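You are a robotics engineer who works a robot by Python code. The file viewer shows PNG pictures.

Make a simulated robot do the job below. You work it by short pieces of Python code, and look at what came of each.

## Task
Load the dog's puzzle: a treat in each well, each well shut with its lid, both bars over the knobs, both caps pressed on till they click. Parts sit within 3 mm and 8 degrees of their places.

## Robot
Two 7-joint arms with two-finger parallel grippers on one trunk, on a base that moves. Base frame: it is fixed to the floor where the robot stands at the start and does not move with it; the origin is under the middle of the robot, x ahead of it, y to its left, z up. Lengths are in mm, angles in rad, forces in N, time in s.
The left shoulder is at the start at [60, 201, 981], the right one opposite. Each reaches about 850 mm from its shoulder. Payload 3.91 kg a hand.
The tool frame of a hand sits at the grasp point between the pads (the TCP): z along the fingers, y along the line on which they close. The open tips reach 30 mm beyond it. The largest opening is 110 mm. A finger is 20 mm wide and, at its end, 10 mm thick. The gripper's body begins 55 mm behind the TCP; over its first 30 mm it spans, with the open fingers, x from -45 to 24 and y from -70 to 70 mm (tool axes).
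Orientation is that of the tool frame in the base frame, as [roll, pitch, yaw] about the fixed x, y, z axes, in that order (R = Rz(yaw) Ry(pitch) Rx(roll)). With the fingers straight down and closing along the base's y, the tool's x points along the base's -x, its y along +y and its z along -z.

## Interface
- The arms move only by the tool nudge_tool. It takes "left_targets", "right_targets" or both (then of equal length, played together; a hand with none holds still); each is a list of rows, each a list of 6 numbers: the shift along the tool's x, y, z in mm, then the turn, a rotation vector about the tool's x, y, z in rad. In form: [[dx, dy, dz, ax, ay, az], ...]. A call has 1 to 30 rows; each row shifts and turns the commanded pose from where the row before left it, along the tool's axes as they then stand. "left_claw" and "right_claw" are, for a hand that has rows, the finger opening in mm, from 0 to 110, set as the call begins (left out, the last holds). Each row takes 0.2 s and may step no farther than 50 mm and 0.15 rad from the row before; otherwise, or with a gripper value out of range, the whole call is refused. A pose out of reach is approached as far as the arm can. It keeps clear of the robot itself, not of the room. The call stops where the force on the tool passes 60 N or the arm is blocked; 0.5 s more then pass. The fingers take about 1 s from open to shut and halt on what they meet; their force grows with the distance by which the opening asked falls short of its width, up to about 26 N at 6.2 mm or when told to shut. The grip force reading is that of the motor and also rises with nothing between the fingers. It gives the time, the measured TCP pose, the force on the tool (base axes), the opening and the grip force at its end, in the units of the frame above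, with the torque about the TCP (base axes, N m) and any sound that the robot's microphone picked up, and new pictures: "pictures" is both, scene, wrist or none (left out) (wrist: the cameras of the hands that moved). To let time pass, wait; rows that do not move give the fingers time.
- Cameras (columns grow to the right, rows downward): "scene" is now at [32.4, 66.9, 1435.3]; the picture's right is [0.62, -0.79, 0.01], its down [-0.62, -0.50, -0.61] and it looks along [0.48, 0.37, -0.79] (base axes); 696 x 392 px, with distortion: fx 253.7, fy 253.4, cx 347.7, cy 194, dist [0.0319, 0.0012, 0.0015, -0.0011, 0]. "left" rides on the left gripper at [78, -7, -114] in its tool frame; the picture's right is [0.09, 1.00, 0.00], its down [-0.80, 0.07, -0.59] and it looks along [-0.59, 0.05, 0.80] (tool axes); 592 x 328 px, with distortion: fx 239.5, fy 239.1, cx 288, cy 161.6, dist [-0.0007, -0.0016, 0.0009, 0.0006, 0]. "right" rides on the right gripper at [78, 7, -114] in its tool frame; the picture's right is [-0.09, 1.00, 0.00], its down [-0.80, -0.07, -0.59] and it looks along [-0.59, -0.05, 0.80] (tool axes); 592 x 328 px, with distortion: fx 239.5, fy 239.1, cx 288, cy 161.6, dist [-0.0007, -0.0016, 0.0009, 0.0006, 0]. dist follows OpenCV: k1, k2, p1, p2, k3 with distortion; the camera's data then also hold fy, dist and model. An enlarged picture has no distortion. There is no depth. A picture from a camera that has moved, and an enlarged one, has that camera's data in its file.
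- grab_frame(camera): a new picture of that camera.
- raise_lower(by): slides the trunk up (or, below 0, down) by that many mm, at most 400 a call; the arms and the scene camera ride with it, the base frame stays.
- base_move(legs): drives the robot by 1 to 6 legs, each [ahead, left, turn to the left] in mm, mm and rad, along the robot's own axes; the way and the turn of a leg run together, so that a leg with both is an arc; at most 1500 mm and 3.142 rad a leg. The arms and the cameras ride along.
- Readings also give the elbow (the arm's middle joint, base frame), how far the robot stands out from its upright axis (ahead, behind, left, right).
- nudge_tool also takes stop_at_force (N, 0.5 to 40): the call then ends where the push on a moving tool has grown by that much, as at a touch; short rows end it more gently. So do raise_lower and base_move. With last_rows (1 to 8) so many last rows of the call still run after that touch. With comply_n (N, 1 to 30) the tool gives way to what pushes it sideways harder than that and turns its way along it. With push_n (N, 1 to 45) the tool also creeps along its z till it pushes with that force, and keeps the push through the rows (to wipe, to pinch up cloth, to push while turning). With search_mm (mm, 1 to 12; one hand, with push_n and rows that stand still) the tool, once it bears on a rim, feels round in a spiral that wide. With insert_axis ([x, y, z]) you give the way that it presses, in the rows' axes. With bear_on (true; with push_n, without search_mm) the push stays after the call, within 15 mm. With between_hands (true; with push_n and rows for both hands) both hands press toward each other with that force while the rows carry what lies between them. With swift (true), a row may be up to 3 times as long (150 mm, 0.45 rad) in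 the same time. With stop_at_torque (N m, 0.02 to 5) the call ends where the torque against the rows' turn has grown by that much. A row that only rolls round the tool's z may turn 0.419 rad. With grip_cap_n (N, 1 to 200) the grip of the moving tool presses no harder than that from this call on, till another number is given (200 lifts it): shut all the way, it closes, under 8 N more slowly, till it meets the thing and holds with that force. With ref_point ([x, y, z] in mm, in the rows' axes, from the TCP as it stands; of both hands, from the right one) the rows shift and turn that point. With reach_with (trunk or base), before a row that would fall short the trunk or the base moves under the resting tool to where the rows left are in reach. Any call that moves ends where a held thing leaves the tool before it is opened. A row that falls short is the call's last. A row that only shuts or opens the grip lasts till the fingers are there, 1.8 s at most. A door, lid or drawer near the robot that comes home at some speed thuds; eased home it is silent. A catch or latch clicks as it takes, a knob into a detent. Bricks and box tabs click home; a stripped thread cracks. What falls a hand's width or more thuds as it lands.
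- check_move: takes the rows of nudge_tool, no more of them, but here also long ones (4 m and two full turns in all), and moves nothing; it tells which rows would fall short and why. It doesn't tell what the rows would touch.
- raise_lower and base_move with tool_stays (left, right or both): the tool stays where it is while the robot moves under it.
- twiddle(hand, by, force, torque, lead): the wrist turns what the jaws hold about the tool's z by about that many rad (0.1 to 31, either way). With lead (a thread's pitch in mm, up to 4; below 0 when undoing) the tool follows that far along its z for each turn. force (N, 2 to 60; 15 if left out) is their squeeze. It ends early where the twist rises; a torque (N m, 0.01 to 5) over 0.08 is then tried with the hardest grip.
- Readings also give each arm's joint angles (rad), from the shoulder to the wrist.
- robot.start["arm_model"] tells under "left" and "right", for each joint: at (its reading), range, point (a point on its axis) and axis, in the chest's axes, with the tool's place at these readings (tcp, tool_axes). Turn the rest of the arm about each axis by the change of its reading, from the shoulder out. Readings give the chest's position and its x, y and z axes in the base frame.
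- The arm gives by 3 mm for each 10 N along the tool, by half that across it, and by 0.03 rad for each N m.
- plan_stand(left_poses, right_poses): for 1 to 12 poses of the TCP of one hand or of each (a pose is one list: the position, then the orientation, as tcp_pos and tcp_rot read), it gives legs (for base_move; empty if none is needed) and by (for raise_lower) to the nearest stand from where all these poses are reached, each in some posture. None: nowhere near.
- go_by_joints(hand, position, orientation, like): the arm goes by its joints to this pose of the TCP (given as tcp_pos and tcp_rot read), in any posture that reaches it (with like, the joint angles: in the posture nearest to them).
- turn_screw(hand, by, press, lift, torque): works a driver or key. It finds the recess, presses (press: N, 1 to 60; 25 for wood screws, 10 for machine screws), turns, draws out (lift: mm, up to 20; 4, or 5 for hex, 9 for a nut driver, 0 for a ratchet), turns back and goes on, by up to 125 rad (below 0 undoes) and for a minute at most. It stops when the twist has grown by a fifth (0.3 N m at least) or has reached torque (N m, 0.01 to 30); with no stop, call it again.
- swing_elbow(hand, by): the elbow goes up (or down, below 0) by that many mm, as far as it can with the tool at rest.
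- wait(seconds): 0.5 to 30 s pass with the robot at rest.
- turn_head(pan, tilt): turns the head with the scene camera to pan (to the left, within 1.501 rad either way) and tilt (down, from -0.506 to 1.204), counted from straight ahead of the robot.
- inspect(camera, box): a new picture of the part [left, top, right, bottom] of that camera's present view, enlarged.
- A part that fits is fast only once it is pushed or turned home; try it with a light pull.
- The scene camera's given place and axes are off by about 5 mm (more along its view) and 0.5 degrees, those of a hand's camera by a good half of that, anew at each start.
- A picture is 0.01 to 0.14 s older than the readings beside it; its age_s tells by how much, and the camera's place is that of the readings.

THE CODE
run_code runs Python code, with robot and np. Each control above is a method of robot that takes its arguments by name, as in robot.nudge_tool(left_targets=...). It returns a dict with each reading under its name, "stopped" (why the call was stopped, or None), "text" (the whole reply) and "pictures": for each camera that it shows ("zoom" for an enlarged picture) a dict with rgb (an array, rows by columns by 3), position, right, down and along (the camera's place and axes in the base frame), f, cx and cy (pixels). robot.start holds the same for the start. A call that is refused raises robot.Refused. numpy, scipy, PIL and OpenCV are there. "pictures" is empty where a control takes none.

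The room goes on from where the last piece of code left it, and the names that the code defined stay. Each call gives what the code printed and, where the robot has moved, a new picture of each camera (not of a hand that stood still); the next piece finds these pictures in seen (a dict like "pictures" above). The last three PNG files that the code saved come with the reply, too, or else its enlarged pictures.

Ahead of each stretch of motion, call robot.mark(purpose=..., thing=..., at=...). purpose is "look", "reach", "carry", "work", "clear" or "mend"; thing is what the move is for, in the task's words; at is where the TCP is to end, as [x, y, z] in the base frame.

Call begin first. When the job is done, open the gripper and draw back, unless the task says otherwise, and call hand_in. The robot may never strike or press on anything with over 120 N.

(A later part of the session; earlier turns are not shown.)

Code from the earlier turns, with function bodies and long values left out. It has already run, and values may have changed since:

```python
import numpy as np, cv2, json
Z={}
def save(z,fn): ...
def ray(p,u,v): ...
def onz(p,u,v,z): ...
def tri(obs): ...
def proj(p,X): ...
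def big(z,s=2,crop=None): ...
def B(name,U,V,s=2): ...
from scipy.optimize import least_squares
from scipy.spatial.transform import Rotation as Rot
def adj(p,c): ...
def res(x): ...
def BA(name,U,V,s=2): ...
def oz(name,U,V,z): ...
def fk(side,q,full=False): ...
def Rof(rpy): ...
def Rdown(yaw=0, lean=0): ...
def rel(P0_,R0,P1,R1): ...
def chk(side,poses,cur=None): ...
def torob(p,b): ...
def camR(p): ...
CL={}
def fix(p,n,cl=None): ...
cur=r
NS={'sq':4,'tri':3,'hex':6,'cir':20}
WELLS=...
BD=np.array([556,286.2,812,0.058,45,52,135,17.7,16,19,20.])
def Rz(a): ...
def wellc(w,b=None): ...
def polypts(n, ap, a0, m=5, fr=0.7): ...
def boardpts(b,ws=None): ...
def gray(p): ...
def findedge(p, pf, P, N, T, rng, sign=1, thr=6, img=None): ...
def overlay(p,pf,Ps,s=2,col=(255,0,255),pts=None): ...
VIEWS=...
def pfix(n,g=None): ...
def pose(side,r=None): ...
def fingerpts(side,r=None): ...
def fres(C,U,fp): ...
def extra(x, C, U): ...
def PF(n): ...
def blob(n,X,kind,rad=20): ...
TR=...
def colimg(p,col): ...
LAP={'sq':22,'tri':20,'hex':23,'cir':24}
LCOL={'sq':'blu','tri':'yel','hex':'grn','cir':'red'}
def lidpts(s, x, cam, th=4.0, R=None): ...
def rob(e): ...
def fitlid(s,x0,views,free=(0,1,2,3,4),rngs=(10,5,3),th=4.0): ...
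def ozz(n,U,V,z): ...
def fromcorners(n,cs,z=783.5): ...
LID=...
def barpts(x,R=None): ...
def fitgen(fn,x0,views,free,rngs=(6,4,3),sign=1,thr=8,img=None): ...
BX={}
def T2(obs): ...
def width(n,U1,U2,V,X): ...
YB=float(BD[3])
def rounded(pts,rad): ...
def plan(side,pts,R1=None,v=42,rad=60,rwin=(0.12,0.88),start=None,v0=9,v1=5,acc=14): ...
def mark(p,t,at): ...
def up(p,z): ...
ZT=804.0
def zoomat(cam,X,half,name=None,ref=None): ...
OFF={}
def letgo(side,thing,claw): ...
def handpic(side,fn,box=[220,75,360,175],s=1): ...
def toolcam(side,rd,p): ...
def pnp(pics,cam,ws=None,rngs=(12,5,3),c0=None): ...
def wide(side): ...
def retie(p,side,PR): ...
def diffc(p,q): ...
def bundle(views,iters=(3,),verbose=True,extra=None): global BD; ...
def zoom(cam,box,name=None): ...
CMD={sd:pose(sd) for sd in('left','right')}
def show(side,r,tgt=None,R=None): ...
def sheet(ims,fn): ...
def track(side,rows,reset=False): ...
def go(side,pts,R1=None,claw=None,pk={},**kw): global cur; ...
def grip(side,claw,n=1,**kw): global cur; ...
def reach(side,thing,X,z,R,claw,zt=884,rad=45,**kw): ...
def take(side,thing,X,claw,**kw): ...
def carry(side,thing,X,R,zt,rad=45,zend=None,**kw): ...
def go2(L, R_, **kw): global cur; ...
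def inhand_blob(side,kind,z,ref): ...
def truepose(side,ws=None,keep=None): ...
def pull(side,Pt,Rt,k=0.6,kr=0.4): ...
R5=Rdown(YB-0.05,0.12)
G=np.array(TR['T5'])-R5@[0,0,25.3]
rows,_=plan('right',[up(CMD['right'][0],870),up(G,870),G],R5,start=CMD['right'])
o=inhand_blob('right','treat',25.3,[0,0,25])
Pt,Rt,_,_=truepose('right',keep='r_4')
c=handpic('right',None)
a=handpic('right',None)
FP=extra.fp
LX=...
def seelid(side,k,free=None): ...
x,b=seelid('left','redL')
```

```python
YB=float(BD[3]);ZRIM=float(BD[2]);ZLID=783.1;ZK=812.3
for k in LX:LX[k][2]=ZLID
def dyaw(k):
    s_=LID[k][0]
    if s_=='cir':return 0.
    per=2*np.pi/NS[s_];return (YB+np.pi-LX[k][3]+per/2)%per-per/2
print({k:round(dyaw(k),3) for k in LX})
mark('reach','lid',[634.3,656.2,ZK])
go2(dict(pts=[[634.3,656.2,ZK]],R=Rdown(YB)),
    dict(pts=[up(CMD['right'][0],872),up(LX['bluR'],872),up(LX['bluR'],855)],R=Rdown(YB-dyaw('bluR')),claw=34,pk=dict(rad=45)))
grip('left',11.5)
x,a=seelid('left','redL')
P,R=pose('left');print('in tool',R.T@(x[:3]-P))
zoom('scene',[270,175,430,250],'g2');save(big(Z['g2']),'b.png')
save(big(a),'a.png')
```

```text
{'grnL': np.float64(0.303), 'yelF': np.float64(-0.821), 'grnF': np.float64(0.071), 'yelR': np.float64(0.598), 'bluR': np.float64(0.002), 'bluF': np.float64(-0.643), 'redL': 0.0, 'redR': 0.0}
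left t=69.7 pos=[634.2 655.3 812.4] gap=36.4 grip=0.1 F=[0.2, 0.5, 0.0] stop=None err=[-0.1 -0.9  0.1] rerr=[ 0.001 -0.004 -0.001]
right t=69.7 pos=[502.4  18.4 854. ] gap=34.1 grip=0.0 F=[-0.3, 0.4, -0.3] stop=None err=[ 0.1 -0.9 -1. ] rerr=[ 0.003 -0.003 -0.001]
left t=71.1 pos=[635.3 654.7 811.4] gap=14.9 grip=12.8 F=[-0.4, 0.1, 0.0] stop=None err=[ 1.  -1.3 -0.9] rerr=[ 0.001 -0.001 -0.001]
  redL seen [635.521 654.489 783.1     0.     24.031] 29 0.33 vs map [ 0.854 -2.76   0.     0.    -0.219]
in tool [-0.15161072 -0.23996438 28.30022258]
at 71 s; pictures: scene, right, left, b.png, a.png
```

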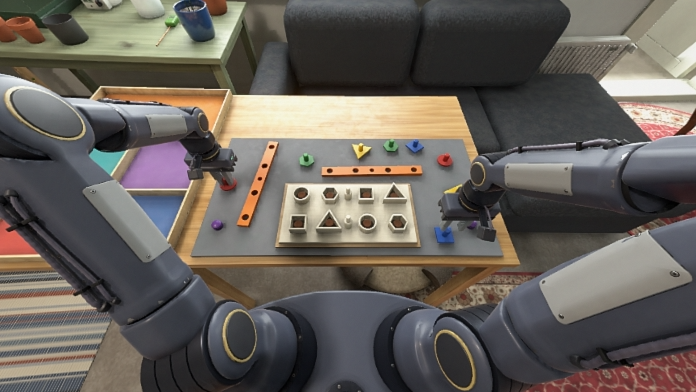

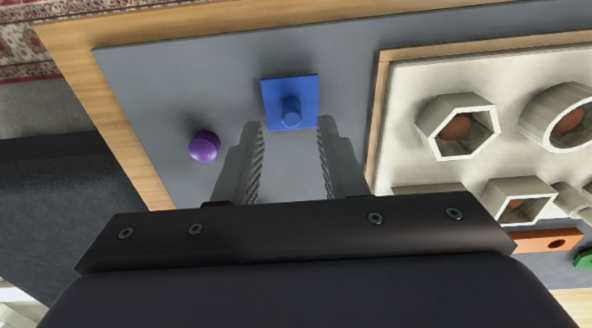

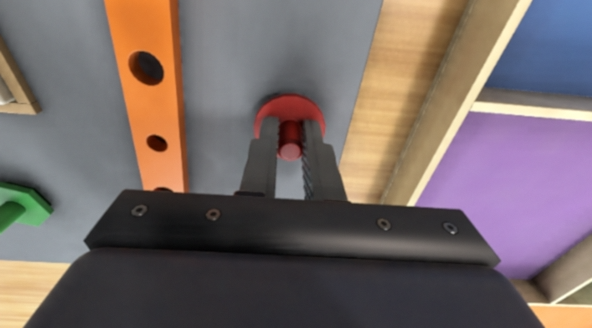

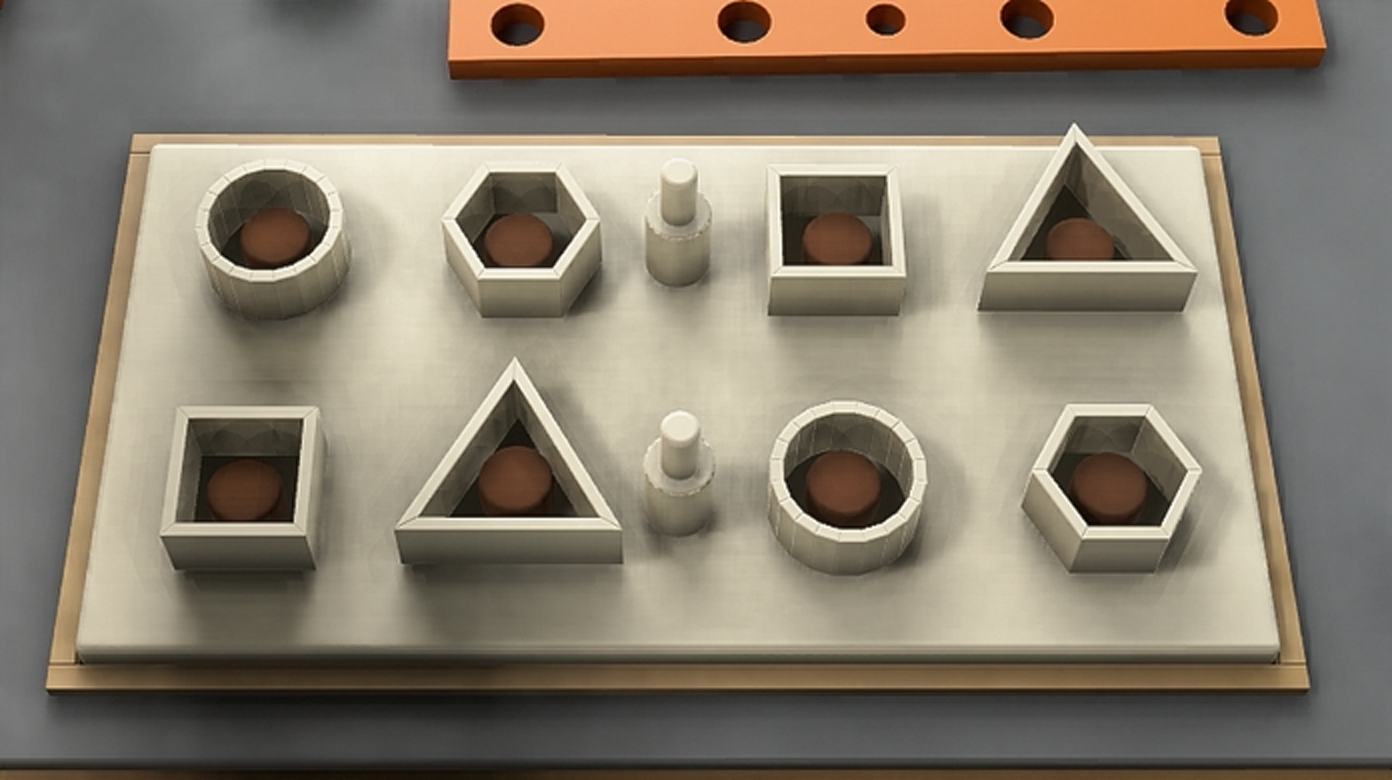

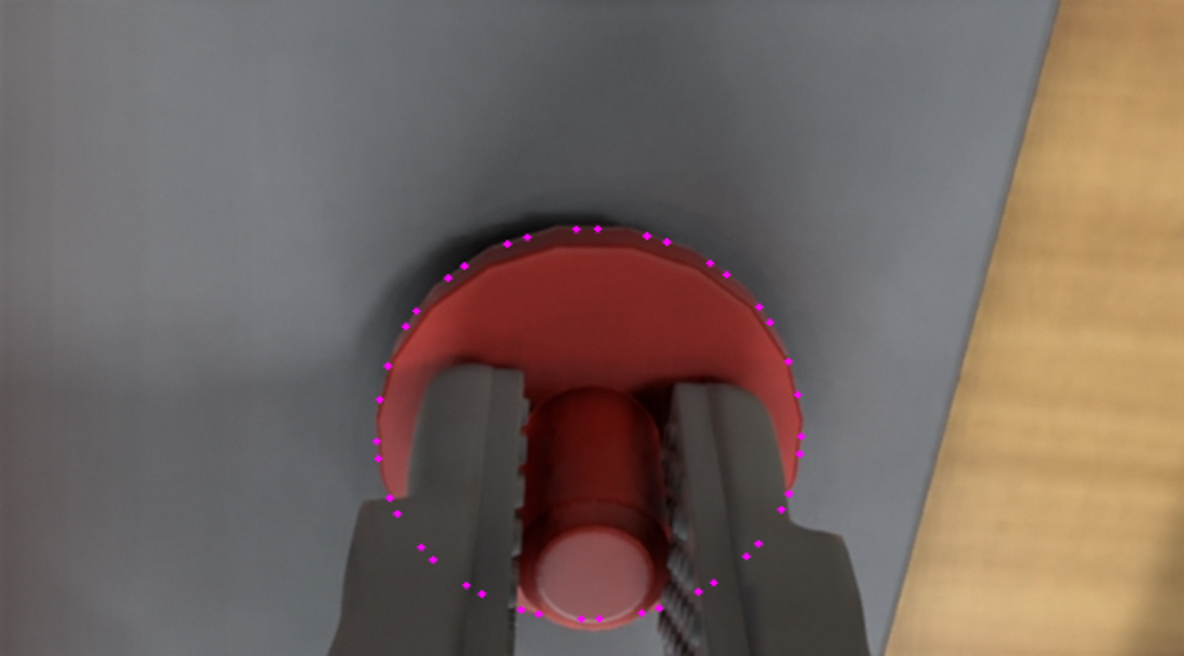

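```python
def occl(Pt,cam,gap,lid=None,knob=None,m=1.2):
    # points in tool axes hidden from the camera by fingers, body, a held plate or a knob
    t=np.linspace(0.01,0.8,160)[None,:,None];Q=Pt[:,None]+(cam-Pt)[:,None]*t;x,y,z=Q[...,0],np.abs(Q[...,1]),Q[...,2]
    h=(abs(x)<10+m)&(y>gap/2-m)&(((z<25.7+m)&(y<gap/2+11+m))|((z<12)&(y<gap/2+16+m))|((z<-25)&(y<gap/2+19)))
    h|=(z<-53)&(x<26)&(y<60)
    if lid is not None:h|=(np.hypot(Q[...,0]-lid[0],Q[...,1]-lid[1])<lid[3])&(z>lid[2]-1)&(z<lid[2]+13)
    if knob is not None:h|=(np.hypot(Q[...,0]-knob[0],Q[...,1]-knob[1])<8.5)&(z<knob[2]-0.5)&(z>knob[2]-26)
    return h.any(1)
def toolview(p,side):
    q=fix(p,side);P,R=p['tcp'];q['position']=R.T@(q['position']-P)
    for k in('right','down','along'):q[k]=R.T@q[k]
    return q
FL=np.diag([-1.,1,-1])
def lid_in_hand(side,s_,x0,zsig=0.5,rngs=(12,5,3),pic=None):
    # x0: x,y,z (tool) of the plate's top centre, yaw of an edge normal (as if the hand stood at yaw 0)
    z=pic or zoom(side,[230,75,350,175]);q=toolview(z,side);gap=cur[side+'_finger_gap'];x=np.r_[x0[:4],LAP[s_]];cam=q['position']
    def pts(x):
        if s_=='cir':P,N,T=polypts(60,x[4],0,1)
        else:P,N,T=polypts(NS[s_],x[4],x[3],{'sq':16,'tri':22,'hex':10}[s_],0.88)
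        return P@FL+x[:3],N@FL,T@FL
    for rng in rngs:
        P,N,T=pts(x);front=((cam-P)*N).sum(1)>0;dz=np.outer(front*4.0,[0,0,1]);vis=~occl(P+dz,cam,gap,knob=x[:3])
        q1,n1,ok1=findedge(z,q,P+dz,N,T,rng,sign=-1,thr=7,img=colimg(z,LCOL[s_]));ok1&=vis
        steep=((cam-P)*N).sum(1)/np.linalg.norm(cam-P,axis=1)>0.25
        q2,n2,ok2=findedge(z,q,P,N,T,min(rng,3),sign=0,thr=2.5);ok2&=steep&~occl(P,cam,gap,knob=x[:3])&(rng<6)
        def res(y):
            P=pts(y)[0]
            return np.concatenate([rob(((proj(q,P+dz)-q1)*n1).sum(1)[ok1]/0.8),rob(((proj(q,P)-q2)*n2).sum(1)[ok2]/0.8),[(y[2]-x0[2])/zsig*3,(y[3]-x0[3])/0.3,(y[4]-LAP[s_])/0.05,(y[0]-x0[0])/5,(y[1]-x0[1])/5]])
        r=least_squares(res,x,x_scale='jac');x=r.x
    P=pts(x)[0];print('  lid in hand',x.round(3),ok1.sum(),ok2.sum(),round(float(np.median(abs(r.fun))*0.8),2))
    return x,overlay(z,q,np.vstack([(P+dz)[vis],P[ok2]]),s=2)
def pnp(pics,cam,ws=None,rngs=(12,5,3),c0=None,lid=None):
    c=(CL[cam] if c0 is None else c0).copy();P,N,T=boardpts(BD,ws);Pc,Rc=pics[0]['tcp']
    vis=~occl((P-Pc)@Rc,toolview(pics[0],cam)['position'],cur[cam+'_finger_gap'],lid=lid,m=3)
    for rng in rngs:
        obs=[]
        for p in pics:
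            q,nn,ok=findedge(p,fix(p,cam,c),P,N,T,rng*p['f']/1000+1,thr=8);ok&=vis;obs.append((p,q[ok],nn[ok],ok))
        def res(y):
            return np.concatenate([rob(((proj(fix(p,cam,y),P[ok])-q)*nn).sum(1)/0.5) for p,q,nn,ok in obs if ok.any()]+[(y-CL[cam])/[1.5,1.5,1.5,.003,.003,.003]])
        r=least_squares(res,c,x_scale='jac');c=r.x
    return c,len(r.fun),round(float(np.median(abs(r.fun))*0.5),2)
H={'left':np.array([-0.15,-0.2,28.9,0])}
OFF['left']=H['left'][:3].copy()
carry('left','lid',up(wellc('F1'),ZRIM+4+13),Rdown(YB),880)
x,a=lid_in_hand('left','cir',H['left']);save(a,'a.png')
Pt,Rt,c,pics=truepose('left',ws=[w for w in WELLS if w!='F1'])
print('lid minus well',(Pt+Rt@x[:3]-wellc('F1')).round(2))
save(overlay(pics[1],fix(pics[1],'left',c),boardpts(BD)[0]),'b.png')
zoomat('scene',wellc('F1'),58,'g2');save(big(Z['g2']),'c.png')
```

```text
left t=73.8 pos=[596.2 423.  857.1] gap=14.9 grip=12.6 F=[-0.5, 0.5, -1.2] stop=None err=[0.2 0.2 0.6] rerr=[ 0.001 -0.002 -0.001]
  lid in hand [-1.696  0.11  28.804  0.    24.054] 27 3 0.59
  seen pose [596.2 423.4 857. ] n=71 e=0.11; vs reading [ 0.   0.4 -0.1] [ 0.001 -0.001 -0.001] vs cmd [0.2 0.5 0.4] [ 0.001 -0.003 -0.002]
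lid minus well [ 1.86  0.99 17.64]
at 74 s; pictures: scene, left, a.png, b.png, c.png
```

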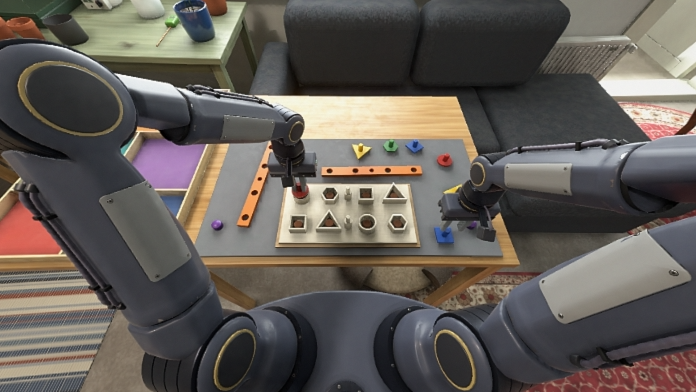

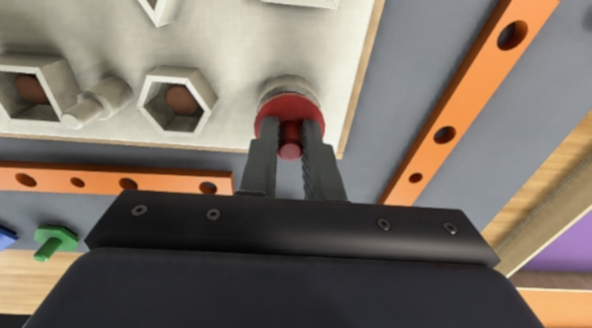

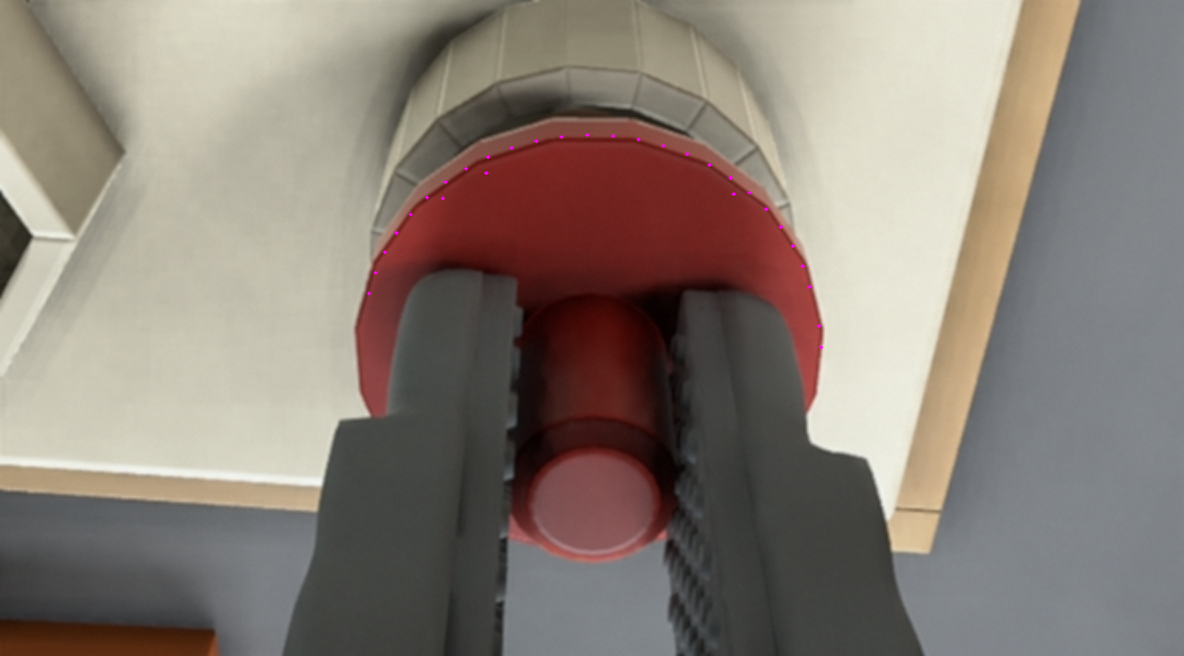

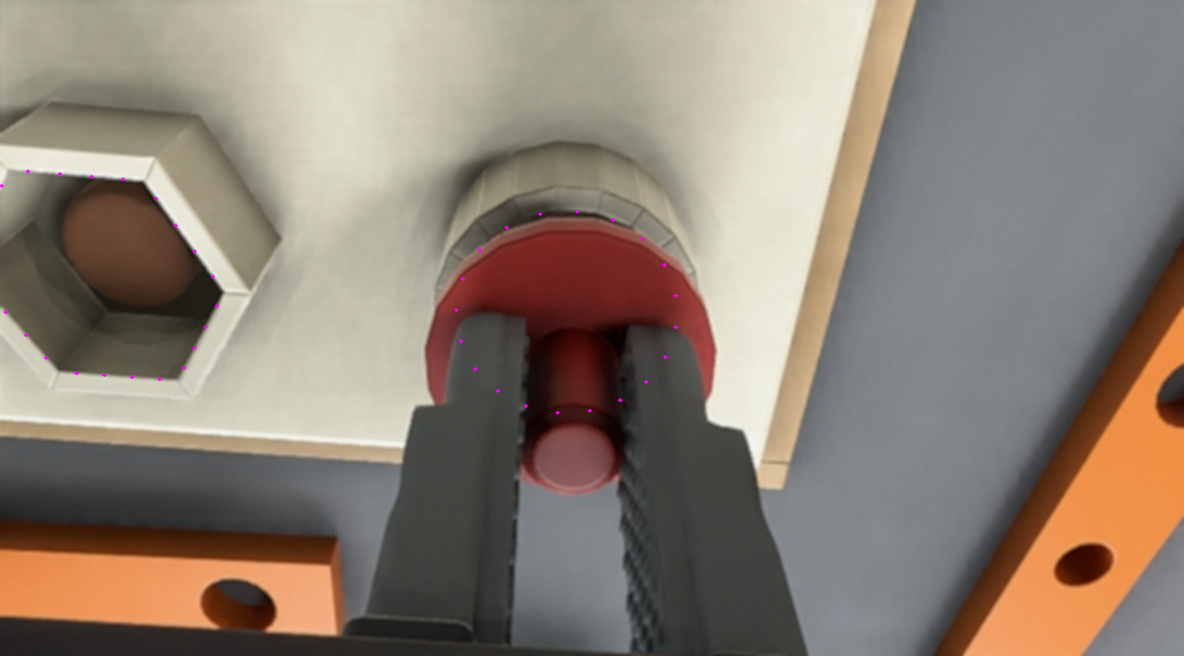

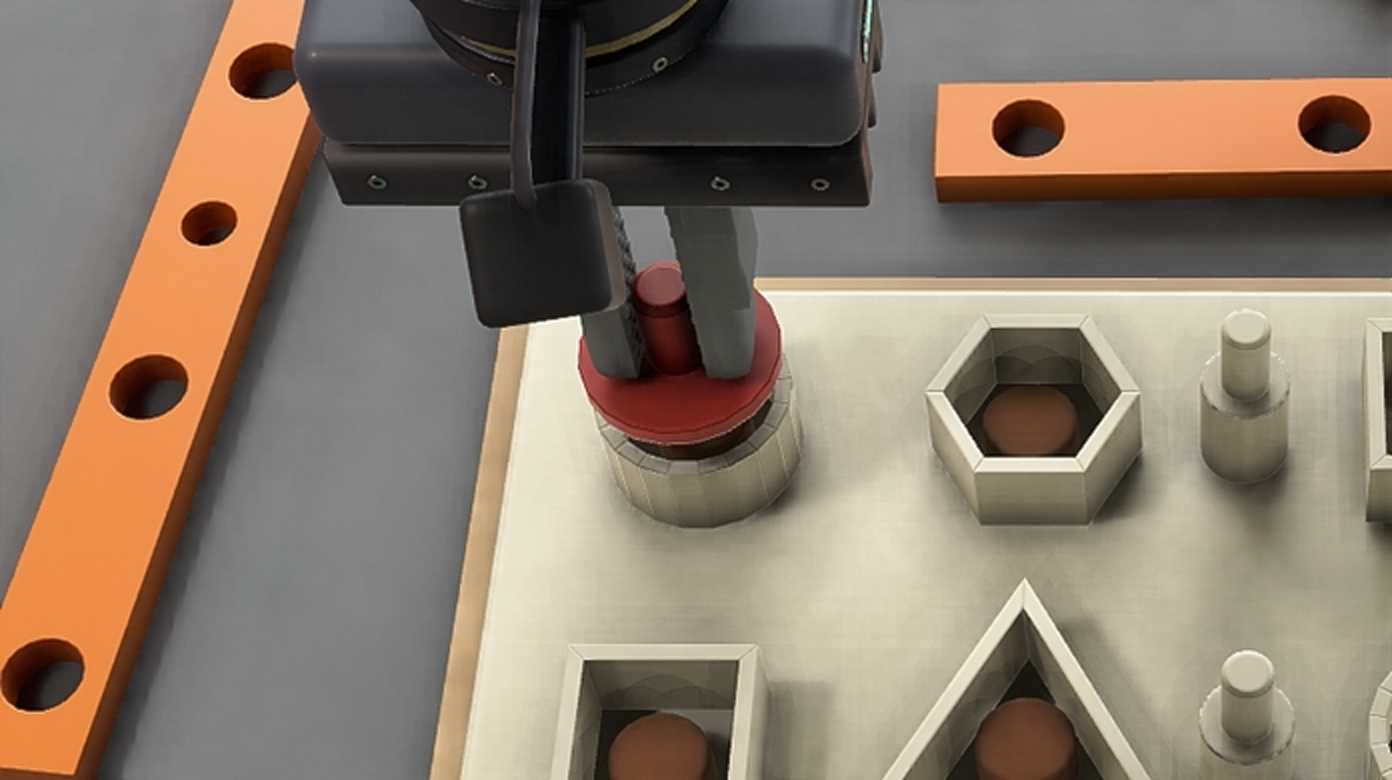

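```python
def gradm(p):
    if '_m' not in p:
        im=cv2.GaussianBlur(np.sqrt(p['rgb'].astype(np.float32))*16,(0,0),0.8)
        p['_m']=(cv2.Sobel(im,cv2.CV_32F,1,0,ksize=3)/8,cv2.Sobel(im,cv2.CV_32F,0,1,ksize=3)/8)
    return p['_m']
from scipy.optimize import minimize
def edgescore(p,q,P,T,sat=5):
    gx,gy=gradm(p);a=proj(q,P);t=proj(q,P+0.3*T)-a;t/=np.linalg.norm(t,axis=1)[:,None]
    mx,my=a[:,0].astype(np.float32)[None],a[:,1].astype(np.float32)[None]
    d=cv2.remap(gx,mx,my,cv2.INTER_LINEAR)[0]*(-t[:,1:2])+cv2.remap(gy,mx,my,cv2.INTER_LINEAR)[0]*t[:,0:1]
    return np.log1p(np.linalg.norm(d,axis=1)/sat)
def lid_in_hand(side,s_,x0,span=2.0,dyaw_=0.06,pic=None):
    z=pic or zoom(side,[230,75,350,175]);q=toolview(z,side);gap=cur[side+'_finger_gap'];cam=q['position'];x0=np.array(x0[:4],float)
    def pts(x):
        if s_=='cir':P,N,T=polypts(90,LAP[s_]+0.1,0,1)
        else:P,N,T=polypts(NS[s_],LAP[s_],x[3],{'sq':20,'tri':30,'hex':12}[s_],0.9)
        return P@FL+x[:3],N@FL,T@FL
    P,N,T=pts(x0);fr=((cam-P)*N).sum(1)/np.linalg.norm(cam-P,axis=1);D=np.array([0,0,4.])
    m1=~occl(P,cam,gap,knob=x0[:3],m=1.0);m2=(fr>0.15)&~occl(P+D,cam,gap,knob=x0[:3],m=1.0)
    def allp(x):
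        P,N,T=pts(x);return np.vstack([P[m1],P[m2]+D]),np.vstack([T[m1],T[m2]])
    sc=lambda x:edgescore(z,q,*allp(x)).mean()
    g=[np.array([x0[0]+a,b,x0[2],x0[3]+c]) for a in np.arange(-span,span+.01,0.2) for b in np.arange(-0.8,0.81,0.2) for c in([0] if s_=='cir' else np.arange(-dyaw_,dyaw_+1e-3,0.01))]
    xb=max(g,key=sc)
    f=lambda y:np.array([xb[0]+y[0],xb[1]+y[1],xb[2],xb[3]+y[2]*0.03*(s_!='cir')])
    r=minimize(lambda y:-sc(f(y)),np.zeros(3),method='Nelder-Mead',options=dict(initial_simplex=np.vstack([np.zeros(3),0.15*np.eye(3)]),xatol=0.01,fatol=1e-4));x=f(r.x)
    print('  lid in hand',x.round(3),'score',round(-r.fun,2))
    return x,overlay(z,q,allp(x)[0],s=2)
x,a=lid_in_hand('left','cir',H['left']);save(a,'a.png')
print('lid minus well',(Pt+Rt@x[:3]-wellc('F1')).round(2))
```

```text
lid in hand [-0.17  -0.146 28.9    0.   ] score 1.63
lid minus well [ 0.35  0.65 17.53]
at 74 s; pictures: a.png
```

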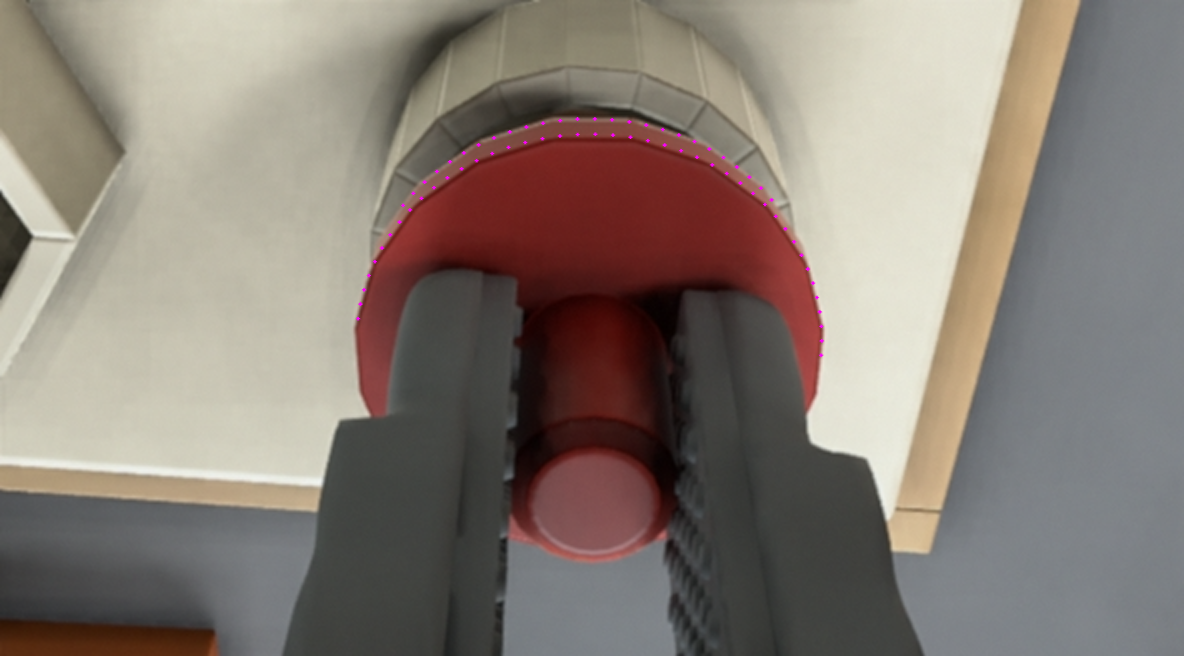

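```python
import inspect as _i
LTH=5.0
def lid_in_hand(side,s_,x0,span=2.0,dyaw_=0.06,pic=None):
    z=pic or zoom(side,[230,75,350,175]);q=toolview(z,side);gap=cur[side+'_finger_gap'];cam=q['position'];x0=np.array(x0[:4],float)
    def pts(x):
        if s_=='cir':P,N,T=polypts(90,LAP[s_]+0.1,0,1)
        else:P,N,T=polypts(NS[s_],LAP[s_],x[3],{'sq':20,'tri':30,'hex':12}[s_],0.9)
        return P@FL+x[:3],N@FL,T@FL
    P,N,T=pts(x0);fr=((cam-P)*N).sum(1)/np.linalg.norm(cam-P,axis=1);D=np.array([0,0,LTH])
    m1=~occl(P,cam,gap,knob=x0[:3],m=1.0);m2=(fr>0.15)&~occl(P+D,cam,gap,knob=x0[:3],m=1.0)
    def allp(x):
        P,N,T=pts(x);return np.vstack([P[m1],P[m2]+D]),np.vstack([T[m1],T[m2]])
    sc=lambda x:edgescore(z,q,*allp(x)).mean()
    g=[np.array([x0[0]+a,b,x0[2],x0[3]+c]) for a in np.arange(-span,span+.01,0.2) for b in np.arange(-0.8,0.81,0.2) for c in([0] if s_=='cir' else np.arange(-dyaw_,dyaw_+1e-3,0.01))]
    xb=max(g,key=sc)
    f=lambda y:np.array([xb[0]+y[0],xb[1]+y[1],xb[2],xb[3]+y[2]*0.03*(s_!='cir')])
    r=minimize(lambda y:-sc(f(y)),np.zeros(3),method='Nelder-Mead',options=dict(initial_simplex=np.vstack([np.zeros(3),0.15*np.eye(3)]),xatol=0.01,fatol=1e-4));x=f(r.x)
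    print('  lid in hand',x.round(3),'score',round(-r.fun,2))
    return x,overlay(z,q,allp(x)[0],s=2)
def lower(side,d,dyaw_,steps,nlat=2,dR=None,**kw):
    # d: sideways correction (base), done in the first rows; steps: mm down in each row
    global cur
    P,R=CMD[side];rows=[];Pp,Rp=P,R;zz=0;rv=np.array([0,0,dyaw_]) if dR is None else np.array(dR)
    for i,s_ in enumerate(steps):
        zz+=s_;f=min(1,(i+1)/nlat);Pn=P+[d[0]*f,d[1]*f,-zz];Rn=Rot.from_rotvec(rv*f).as_matrix()@R
        rows.append([float(b) for b in rel(Pp,Rp,Pn,Rn)]);Pp,Rp=Pn,Rn
    cur=robot.nudge_tool(**{side+'_targets':rows},**kw);show(side,cur,Pp,Rp);track(side,rows,reset=bool(cur['stopped']));return cur
x,a=lid_in_hand('left','cir',H['left']);H['left']=x
e=Pt+Rt@x[:3]-wellc('F1');print(e.round(2))
pull('left',Pt,Rt)
mark('carry','lid',CMD['left'][0]-e+[0,0,LTH])
lower('left',-e,0,[1.5,2,2.5,2.5,2,1.5,e[2]-LTH-12+0.8],stop_at_force=5)
x,a=lid_in_hand('left','cir',H['left']);save(a,'a.png')
Pt,Rt,c,pics=truepose('left',ws=[w for w in WELLS if w!='F1']);print('lid minus well',(Pt+Rt@x[:3]-wellc('F1')).round(2))
zoomat('scene',wellc('F1'),58,'g2');save(big(Z['g2']),'c.png')
```

```text
lid in hand [-0.319 -0.142 28.9    0.   ] score 1.81
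[ 0.5   0.66 17.53]
left t=75.6 pos=[596.  422.3 844.3] gap=14.9 grip=12.9 F=[0.2, 0.4, 1.3] stop=None err=[ 0.4 -0.2  0.8] rerr=[ 0.002 -0.002 -0.   ]
  lid in hand [-0.328 -0.068 28.9    0.   ] score 1.57
  seen pose [596.3 422.8 843.9] n=62 e=0.12; vs reading [ 0.3  0.5 -0.4] [ 0.001 -0.001 -0.001] vs cmd [0.6 0.4 0.2] [ 0.003 -0.003 -0.001]
lid minus well [0.66 0.26 4.37]
at 76 s; pictures: scene, left, a.png, c.png
```

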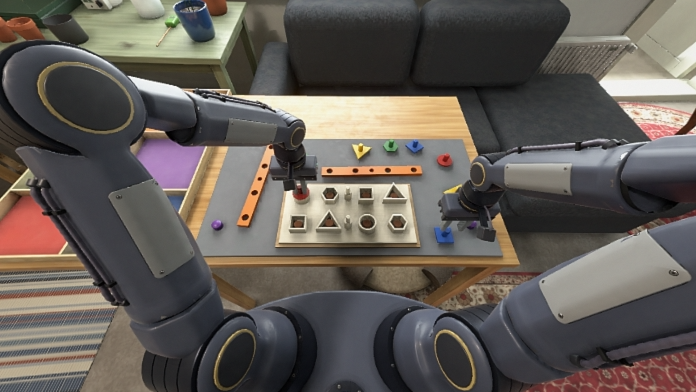

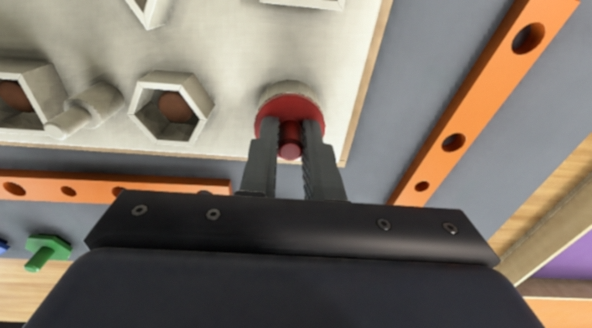

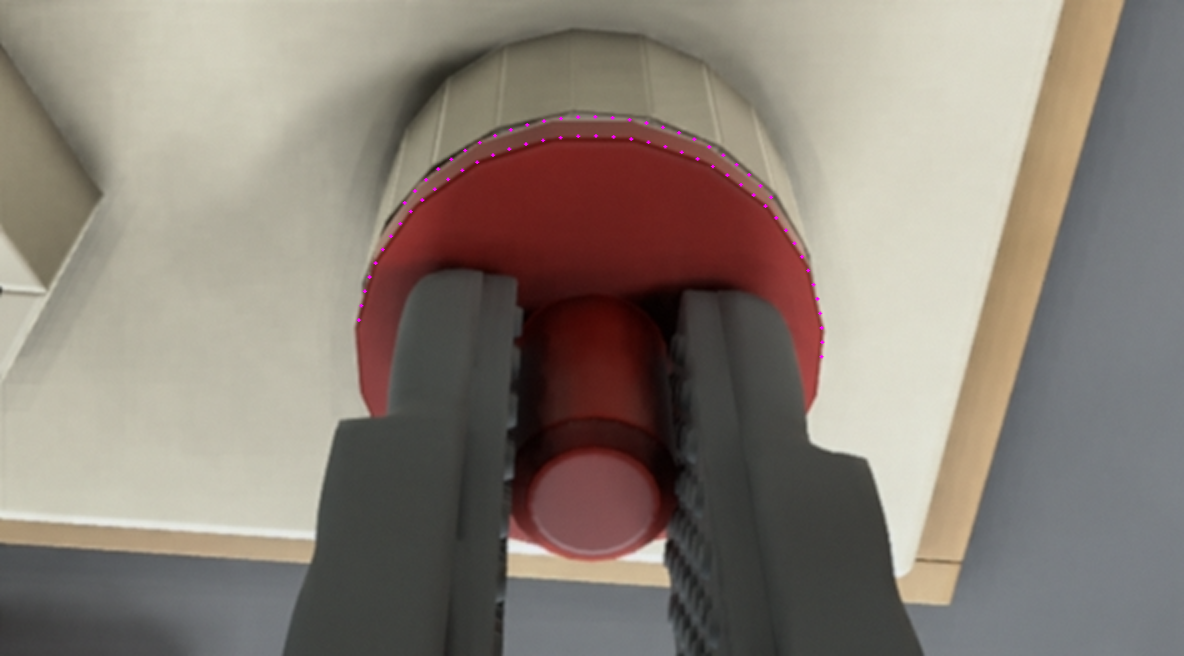

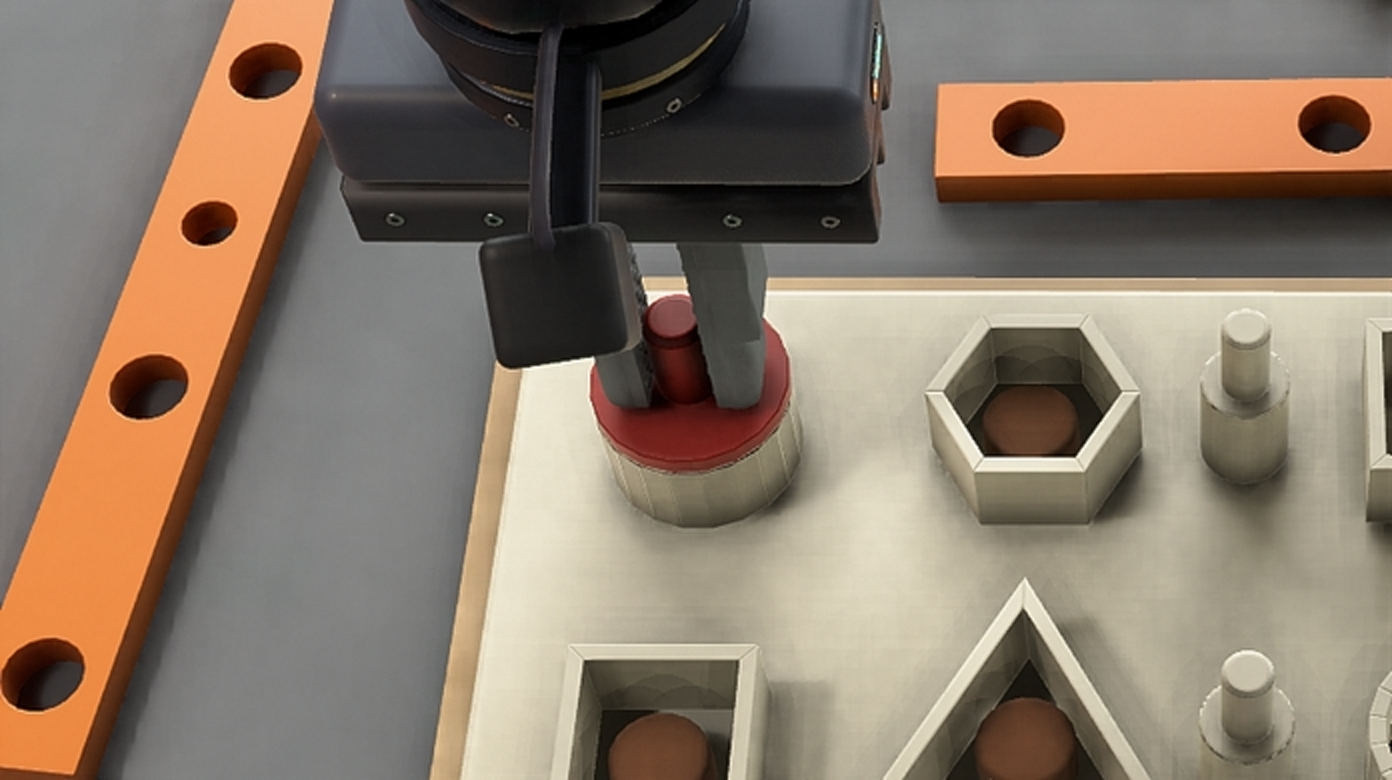

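```python
DONE=['F1']
def getlid(side,k,zt=892,claw=34):
    s_=LID[k][0];R=Rdown(YB-dyaw(k))
    reach(side,'lid',LX[k],ZK,R,claw,zt=zt,rad=35)
    return griplid(side,k)
def griplid(side,k):
    s_=LID[k][0];z1=pose(side)[0][2]
    mark('reach','lid',CMD[side][0]);grip(side,11.5)
    P,R=CMD[side];zt=np.mean([z1,pose(side)[0][2],P[2]])-ZLID
    x,a=lid_in_hand(side,s_,[0,0,zt,np.pi],span=3.0,dyaw_=0.08);H[side]=x;return a
def overwell(side,k,w,zt=895):
    s_=LID[k][0];x=H[side];OFF[side]=x[:3].copy()
    yaw=YB if s_=='cir' else YB-(x[3]-np.pi)
    carry(side,'lid',up(wellc(w),ZRIM+LTH+12),Rdown(yaw),zt,rad=35)
    return measure(side,k,w)
def measure(side,k,w):
    s_=LID[k][0];x,a=lid_in_hand(side,s_,H[side],span=1.0,dyaw_=0.03);H[side]=x
    Pt,Rt,c,pics=truepose(side,ws=[v for v in WELLS if v!=w and v not in DONE])
    e=Pt+Rt@x[:3]-wellc(w);n=Rt@FL@[np.cos(x[3]),np.sin(x[3]),0];ey=0 if s_=='cir' else (np.arctan2(n[1],n[0])-YB)%(2*np.pi)-np.pi
    print('  lid minus well',e.round(2),round(ey,3));ST.update(e=e,ey=ey,Pt=Pt,Rt=Rt)
    return overlay(Z['_'],fix(Z['_'],side,c),boardpts(BD,[w])[0],s=1) if 0 else a,overlay(pics[1],fix(pics[1],side,c),boardpts(BD)[0],s=1)
ST={}
def half(a): return cv2.resize(a,None,fx=.5,fy=.5,interpolation=cv2.INTER_AREA)
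letgo('left','lid',30)
a=getlid('left','grnL')
b,c=overwell('left','grnL','F2')
z=zoomat('scene',wellc('F2'),58,'g2');save(z,'b.png')
sheet([half(a),half(b),c],'a.png')
```

```text
left t=76.4 pos=[596.4 422.4 842.6] gap=29.9 grip=0.1 F=[0.2, -0.8, 0.1] stop=None err=[ 0.7 -0.1 -1.1] rerr=[ 0.002  0.    -0.   ]
left t=78.8 pos=[740.9 431.5 812.7] gap=33.9 grip=0.1 F=[-0.4, -0.4, -0.8] stop=None err=[-1.7 -0.1  0.4] rerr=[ 0.003  0.004 -0.   ]
left t=79.8 pos=[740.7 431.2 812.9] gap=14.9 grip=15.6 F=[0.1, -1.7, 1.3] stop=None err=[-1.6 -0.4  0.5] rerr=[0.004 0.006 0.001]
  lid in hand [-1.983 -0.355 29.595  3.143] score 1.21
left t=82.2 pos=[599.4 340.3 855.9] gap=14.9 grip=15.6 F=[-0.4, -0.2, 0.1] stop=None err=[ 0.5  0.3 -1.3] rerr=[0.002 0.    0.   ]
  lid in hand [-1.564 -0.04  29.595  3.146] score 1.73
  seen pose [599.2 341.2 856. ] n=78 e=0.17; vs reading [-0.2  0.9  0.1] [-0.001  0.    -0.002] vs cmd [ 0.1  1.2 -0.9] [ 0.001  0.    -0.002]
  lid minus well [-0.2   1.54 15.82] 0.001
at 82 s; pictures: scene, left, b.png, a.png
```

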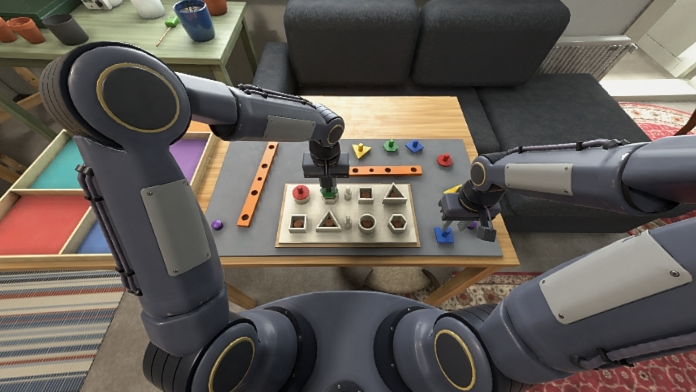

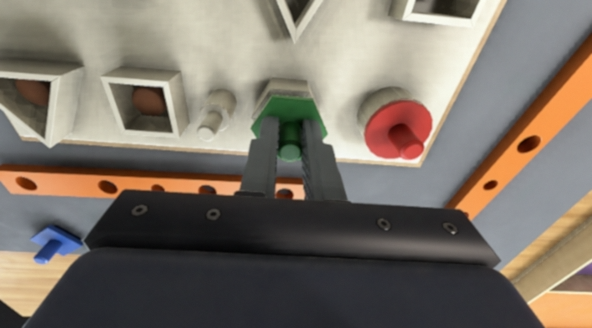

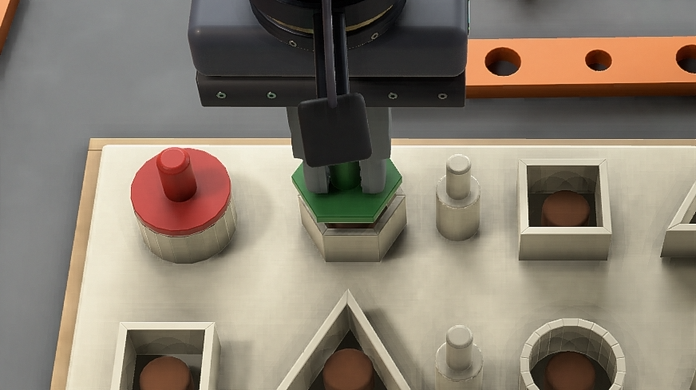

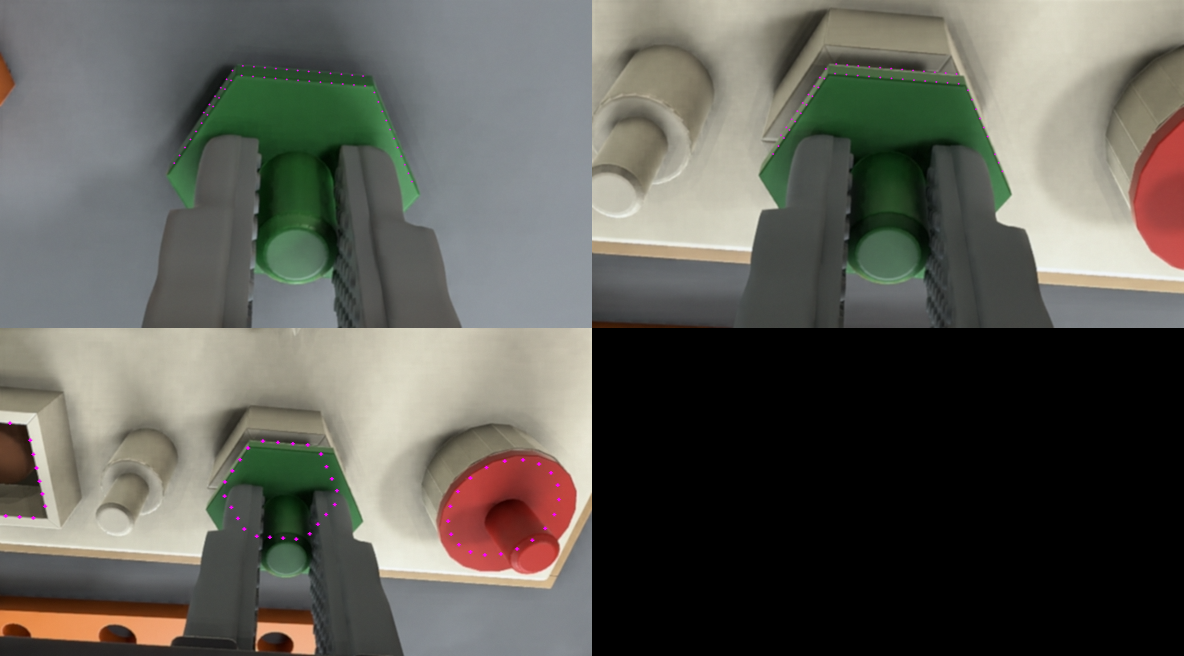

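```python
def seat(side,k,w,press=1.2):
    e=ST['e'];pull(side,ST['Pt'],ST['Rt']);d=e[2]-LTH+press
    mark('carry','lid',CMD[side][0]-e+[0,0,LTH])
    st_=np.array([1,1.5,2.5,3,2.5,2,1.2]);lower(side,-e,-ST['ey'],st_*d/st_.sum(),stop_at_force=6)
    return measure(side,k,w)
a,b=seat('left','grnL','F2')
z=zoomat('scene',wellc('F2'),58,'g2');save(z,'b.png')
sheet([half(a),b],'a.png')
```

```text
left t=83.8 pos=[600.2 339.  845.2] gap=14.9 grip=15.8 F=[0.1, 0.8, -0.7] stop=None err=[ 0.9 -0.2  0.8] rerr=[ 0.001 -0.     0.002]
  lid in hand [-1.581 -0.029 29.595  3.141] score 1.68
  seen pose [599.7 338.8 844.5] n=72 e=0.17; vs reading [-0.5 -0.2 -0.7] [ 0.     0.001 -0.001] vs cmd [ 0.2 -0.4  0. ] [0.001 0.001 0.001]
  lid minus well [ 0.31 -0.82  4.34] -0.003
at 84 s; pictures: scene, left, b.png, a.png
```

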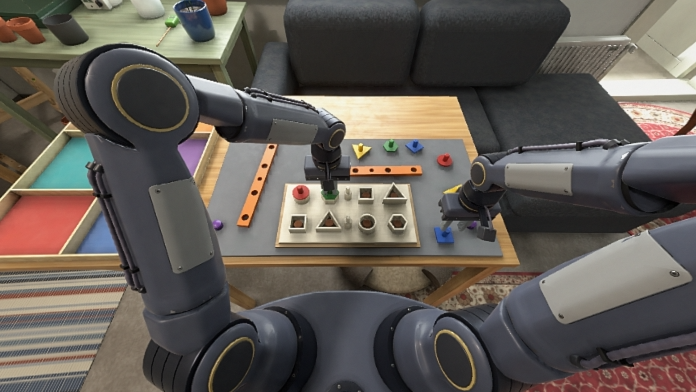

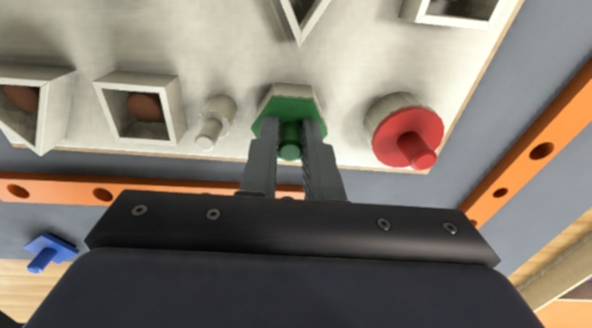

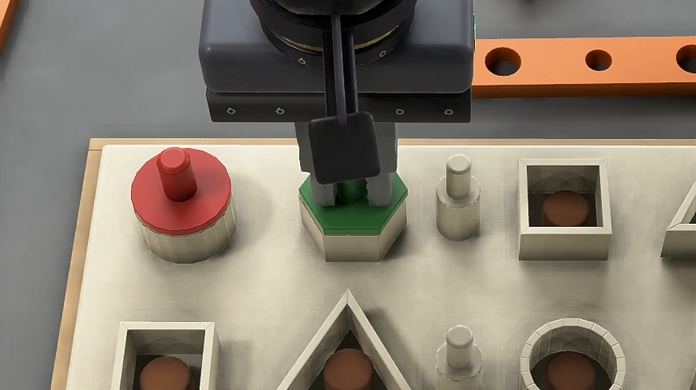

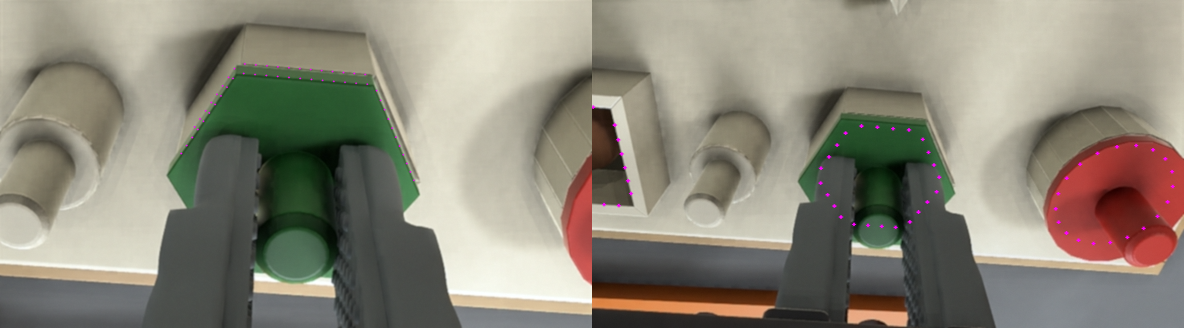

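```python
DONE.append('F2')
x,a=seelid('right','bluR');d=x[:2]-pose('right')[0][:2];print('knob from TCP',d)
tgt=0.5*(CMD['right'][0][:2]+d)+0.5*LX['bluR'][:2]
letgo('left','lid',30)
BL=BX['barL'];mark('reach','lid',up(tgt,ZK))
go2(dict(pts=[up(CMD['left'][0],892),up(BL,892),up(BL,860)],R=Rdown(BL[3]+np.pi/2),claw=50,pk=dict(rad=35)),
    dict(pts=[up(tgt,ZK)],R=Rdown(YB-dyaw('bluR')),delay=3))
a=griplid('right','bluR')
rows,_=plan('right',[up(CMD['right'][0],895),up(wellc('N1'),895),up(wellc('N1'),857)],Rdown(YB),start=CMD['right']);print(robot.check_move(right_targets=rows)['text'])
save(a,'a.png')
```

```text
bluR seen [503.15   19.018 783.1     0.056  22.256] 35 0.22 vs map [ 0.853 -0.267  0.    -0.     0.006]
knob from TCP [1.1503234  2.31810147]
left t=84.6 pos=[599.8 336.8 845.1] gap=29.9 grip=0.0 F=[0.4, 0.2, -0.6] stop=None err=[ 0.3 -2.4  0.6] rerr=[0.001 0.002 0.002]
left t=86.9 pos=[659.1 565.3 860.1] gap=50.0 grip=0.1 F=[1.1, 0.1, 0.5] stop=None err=[0.5 0.6 0.1] rerr=[-0.002  0.004 -0.001]
right t=86.9 pos=[502.1  20.8 811.7] gap=34.1 grip=0.0 F=[-0.2, 0.1, 0.2] stop=None err=[-0.8  0.4 -0.6] rerr=[ 0.003 -0.005 -0.001]
right t=87.9 pos=[500.9  19.3 813.6] gap=15.1 grip=12.9 F=[0.0, 0.5, 2.4] stop=None err=[-1.8 -1.1  1.4] rerr=[ 0.002 -0.002 -0.001]
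  lid in hand [ 1.034 -0.049 29.488  3.134] score 1.33
every row is in reach
at 88 s; pictures: scene, right, left, a.png
```

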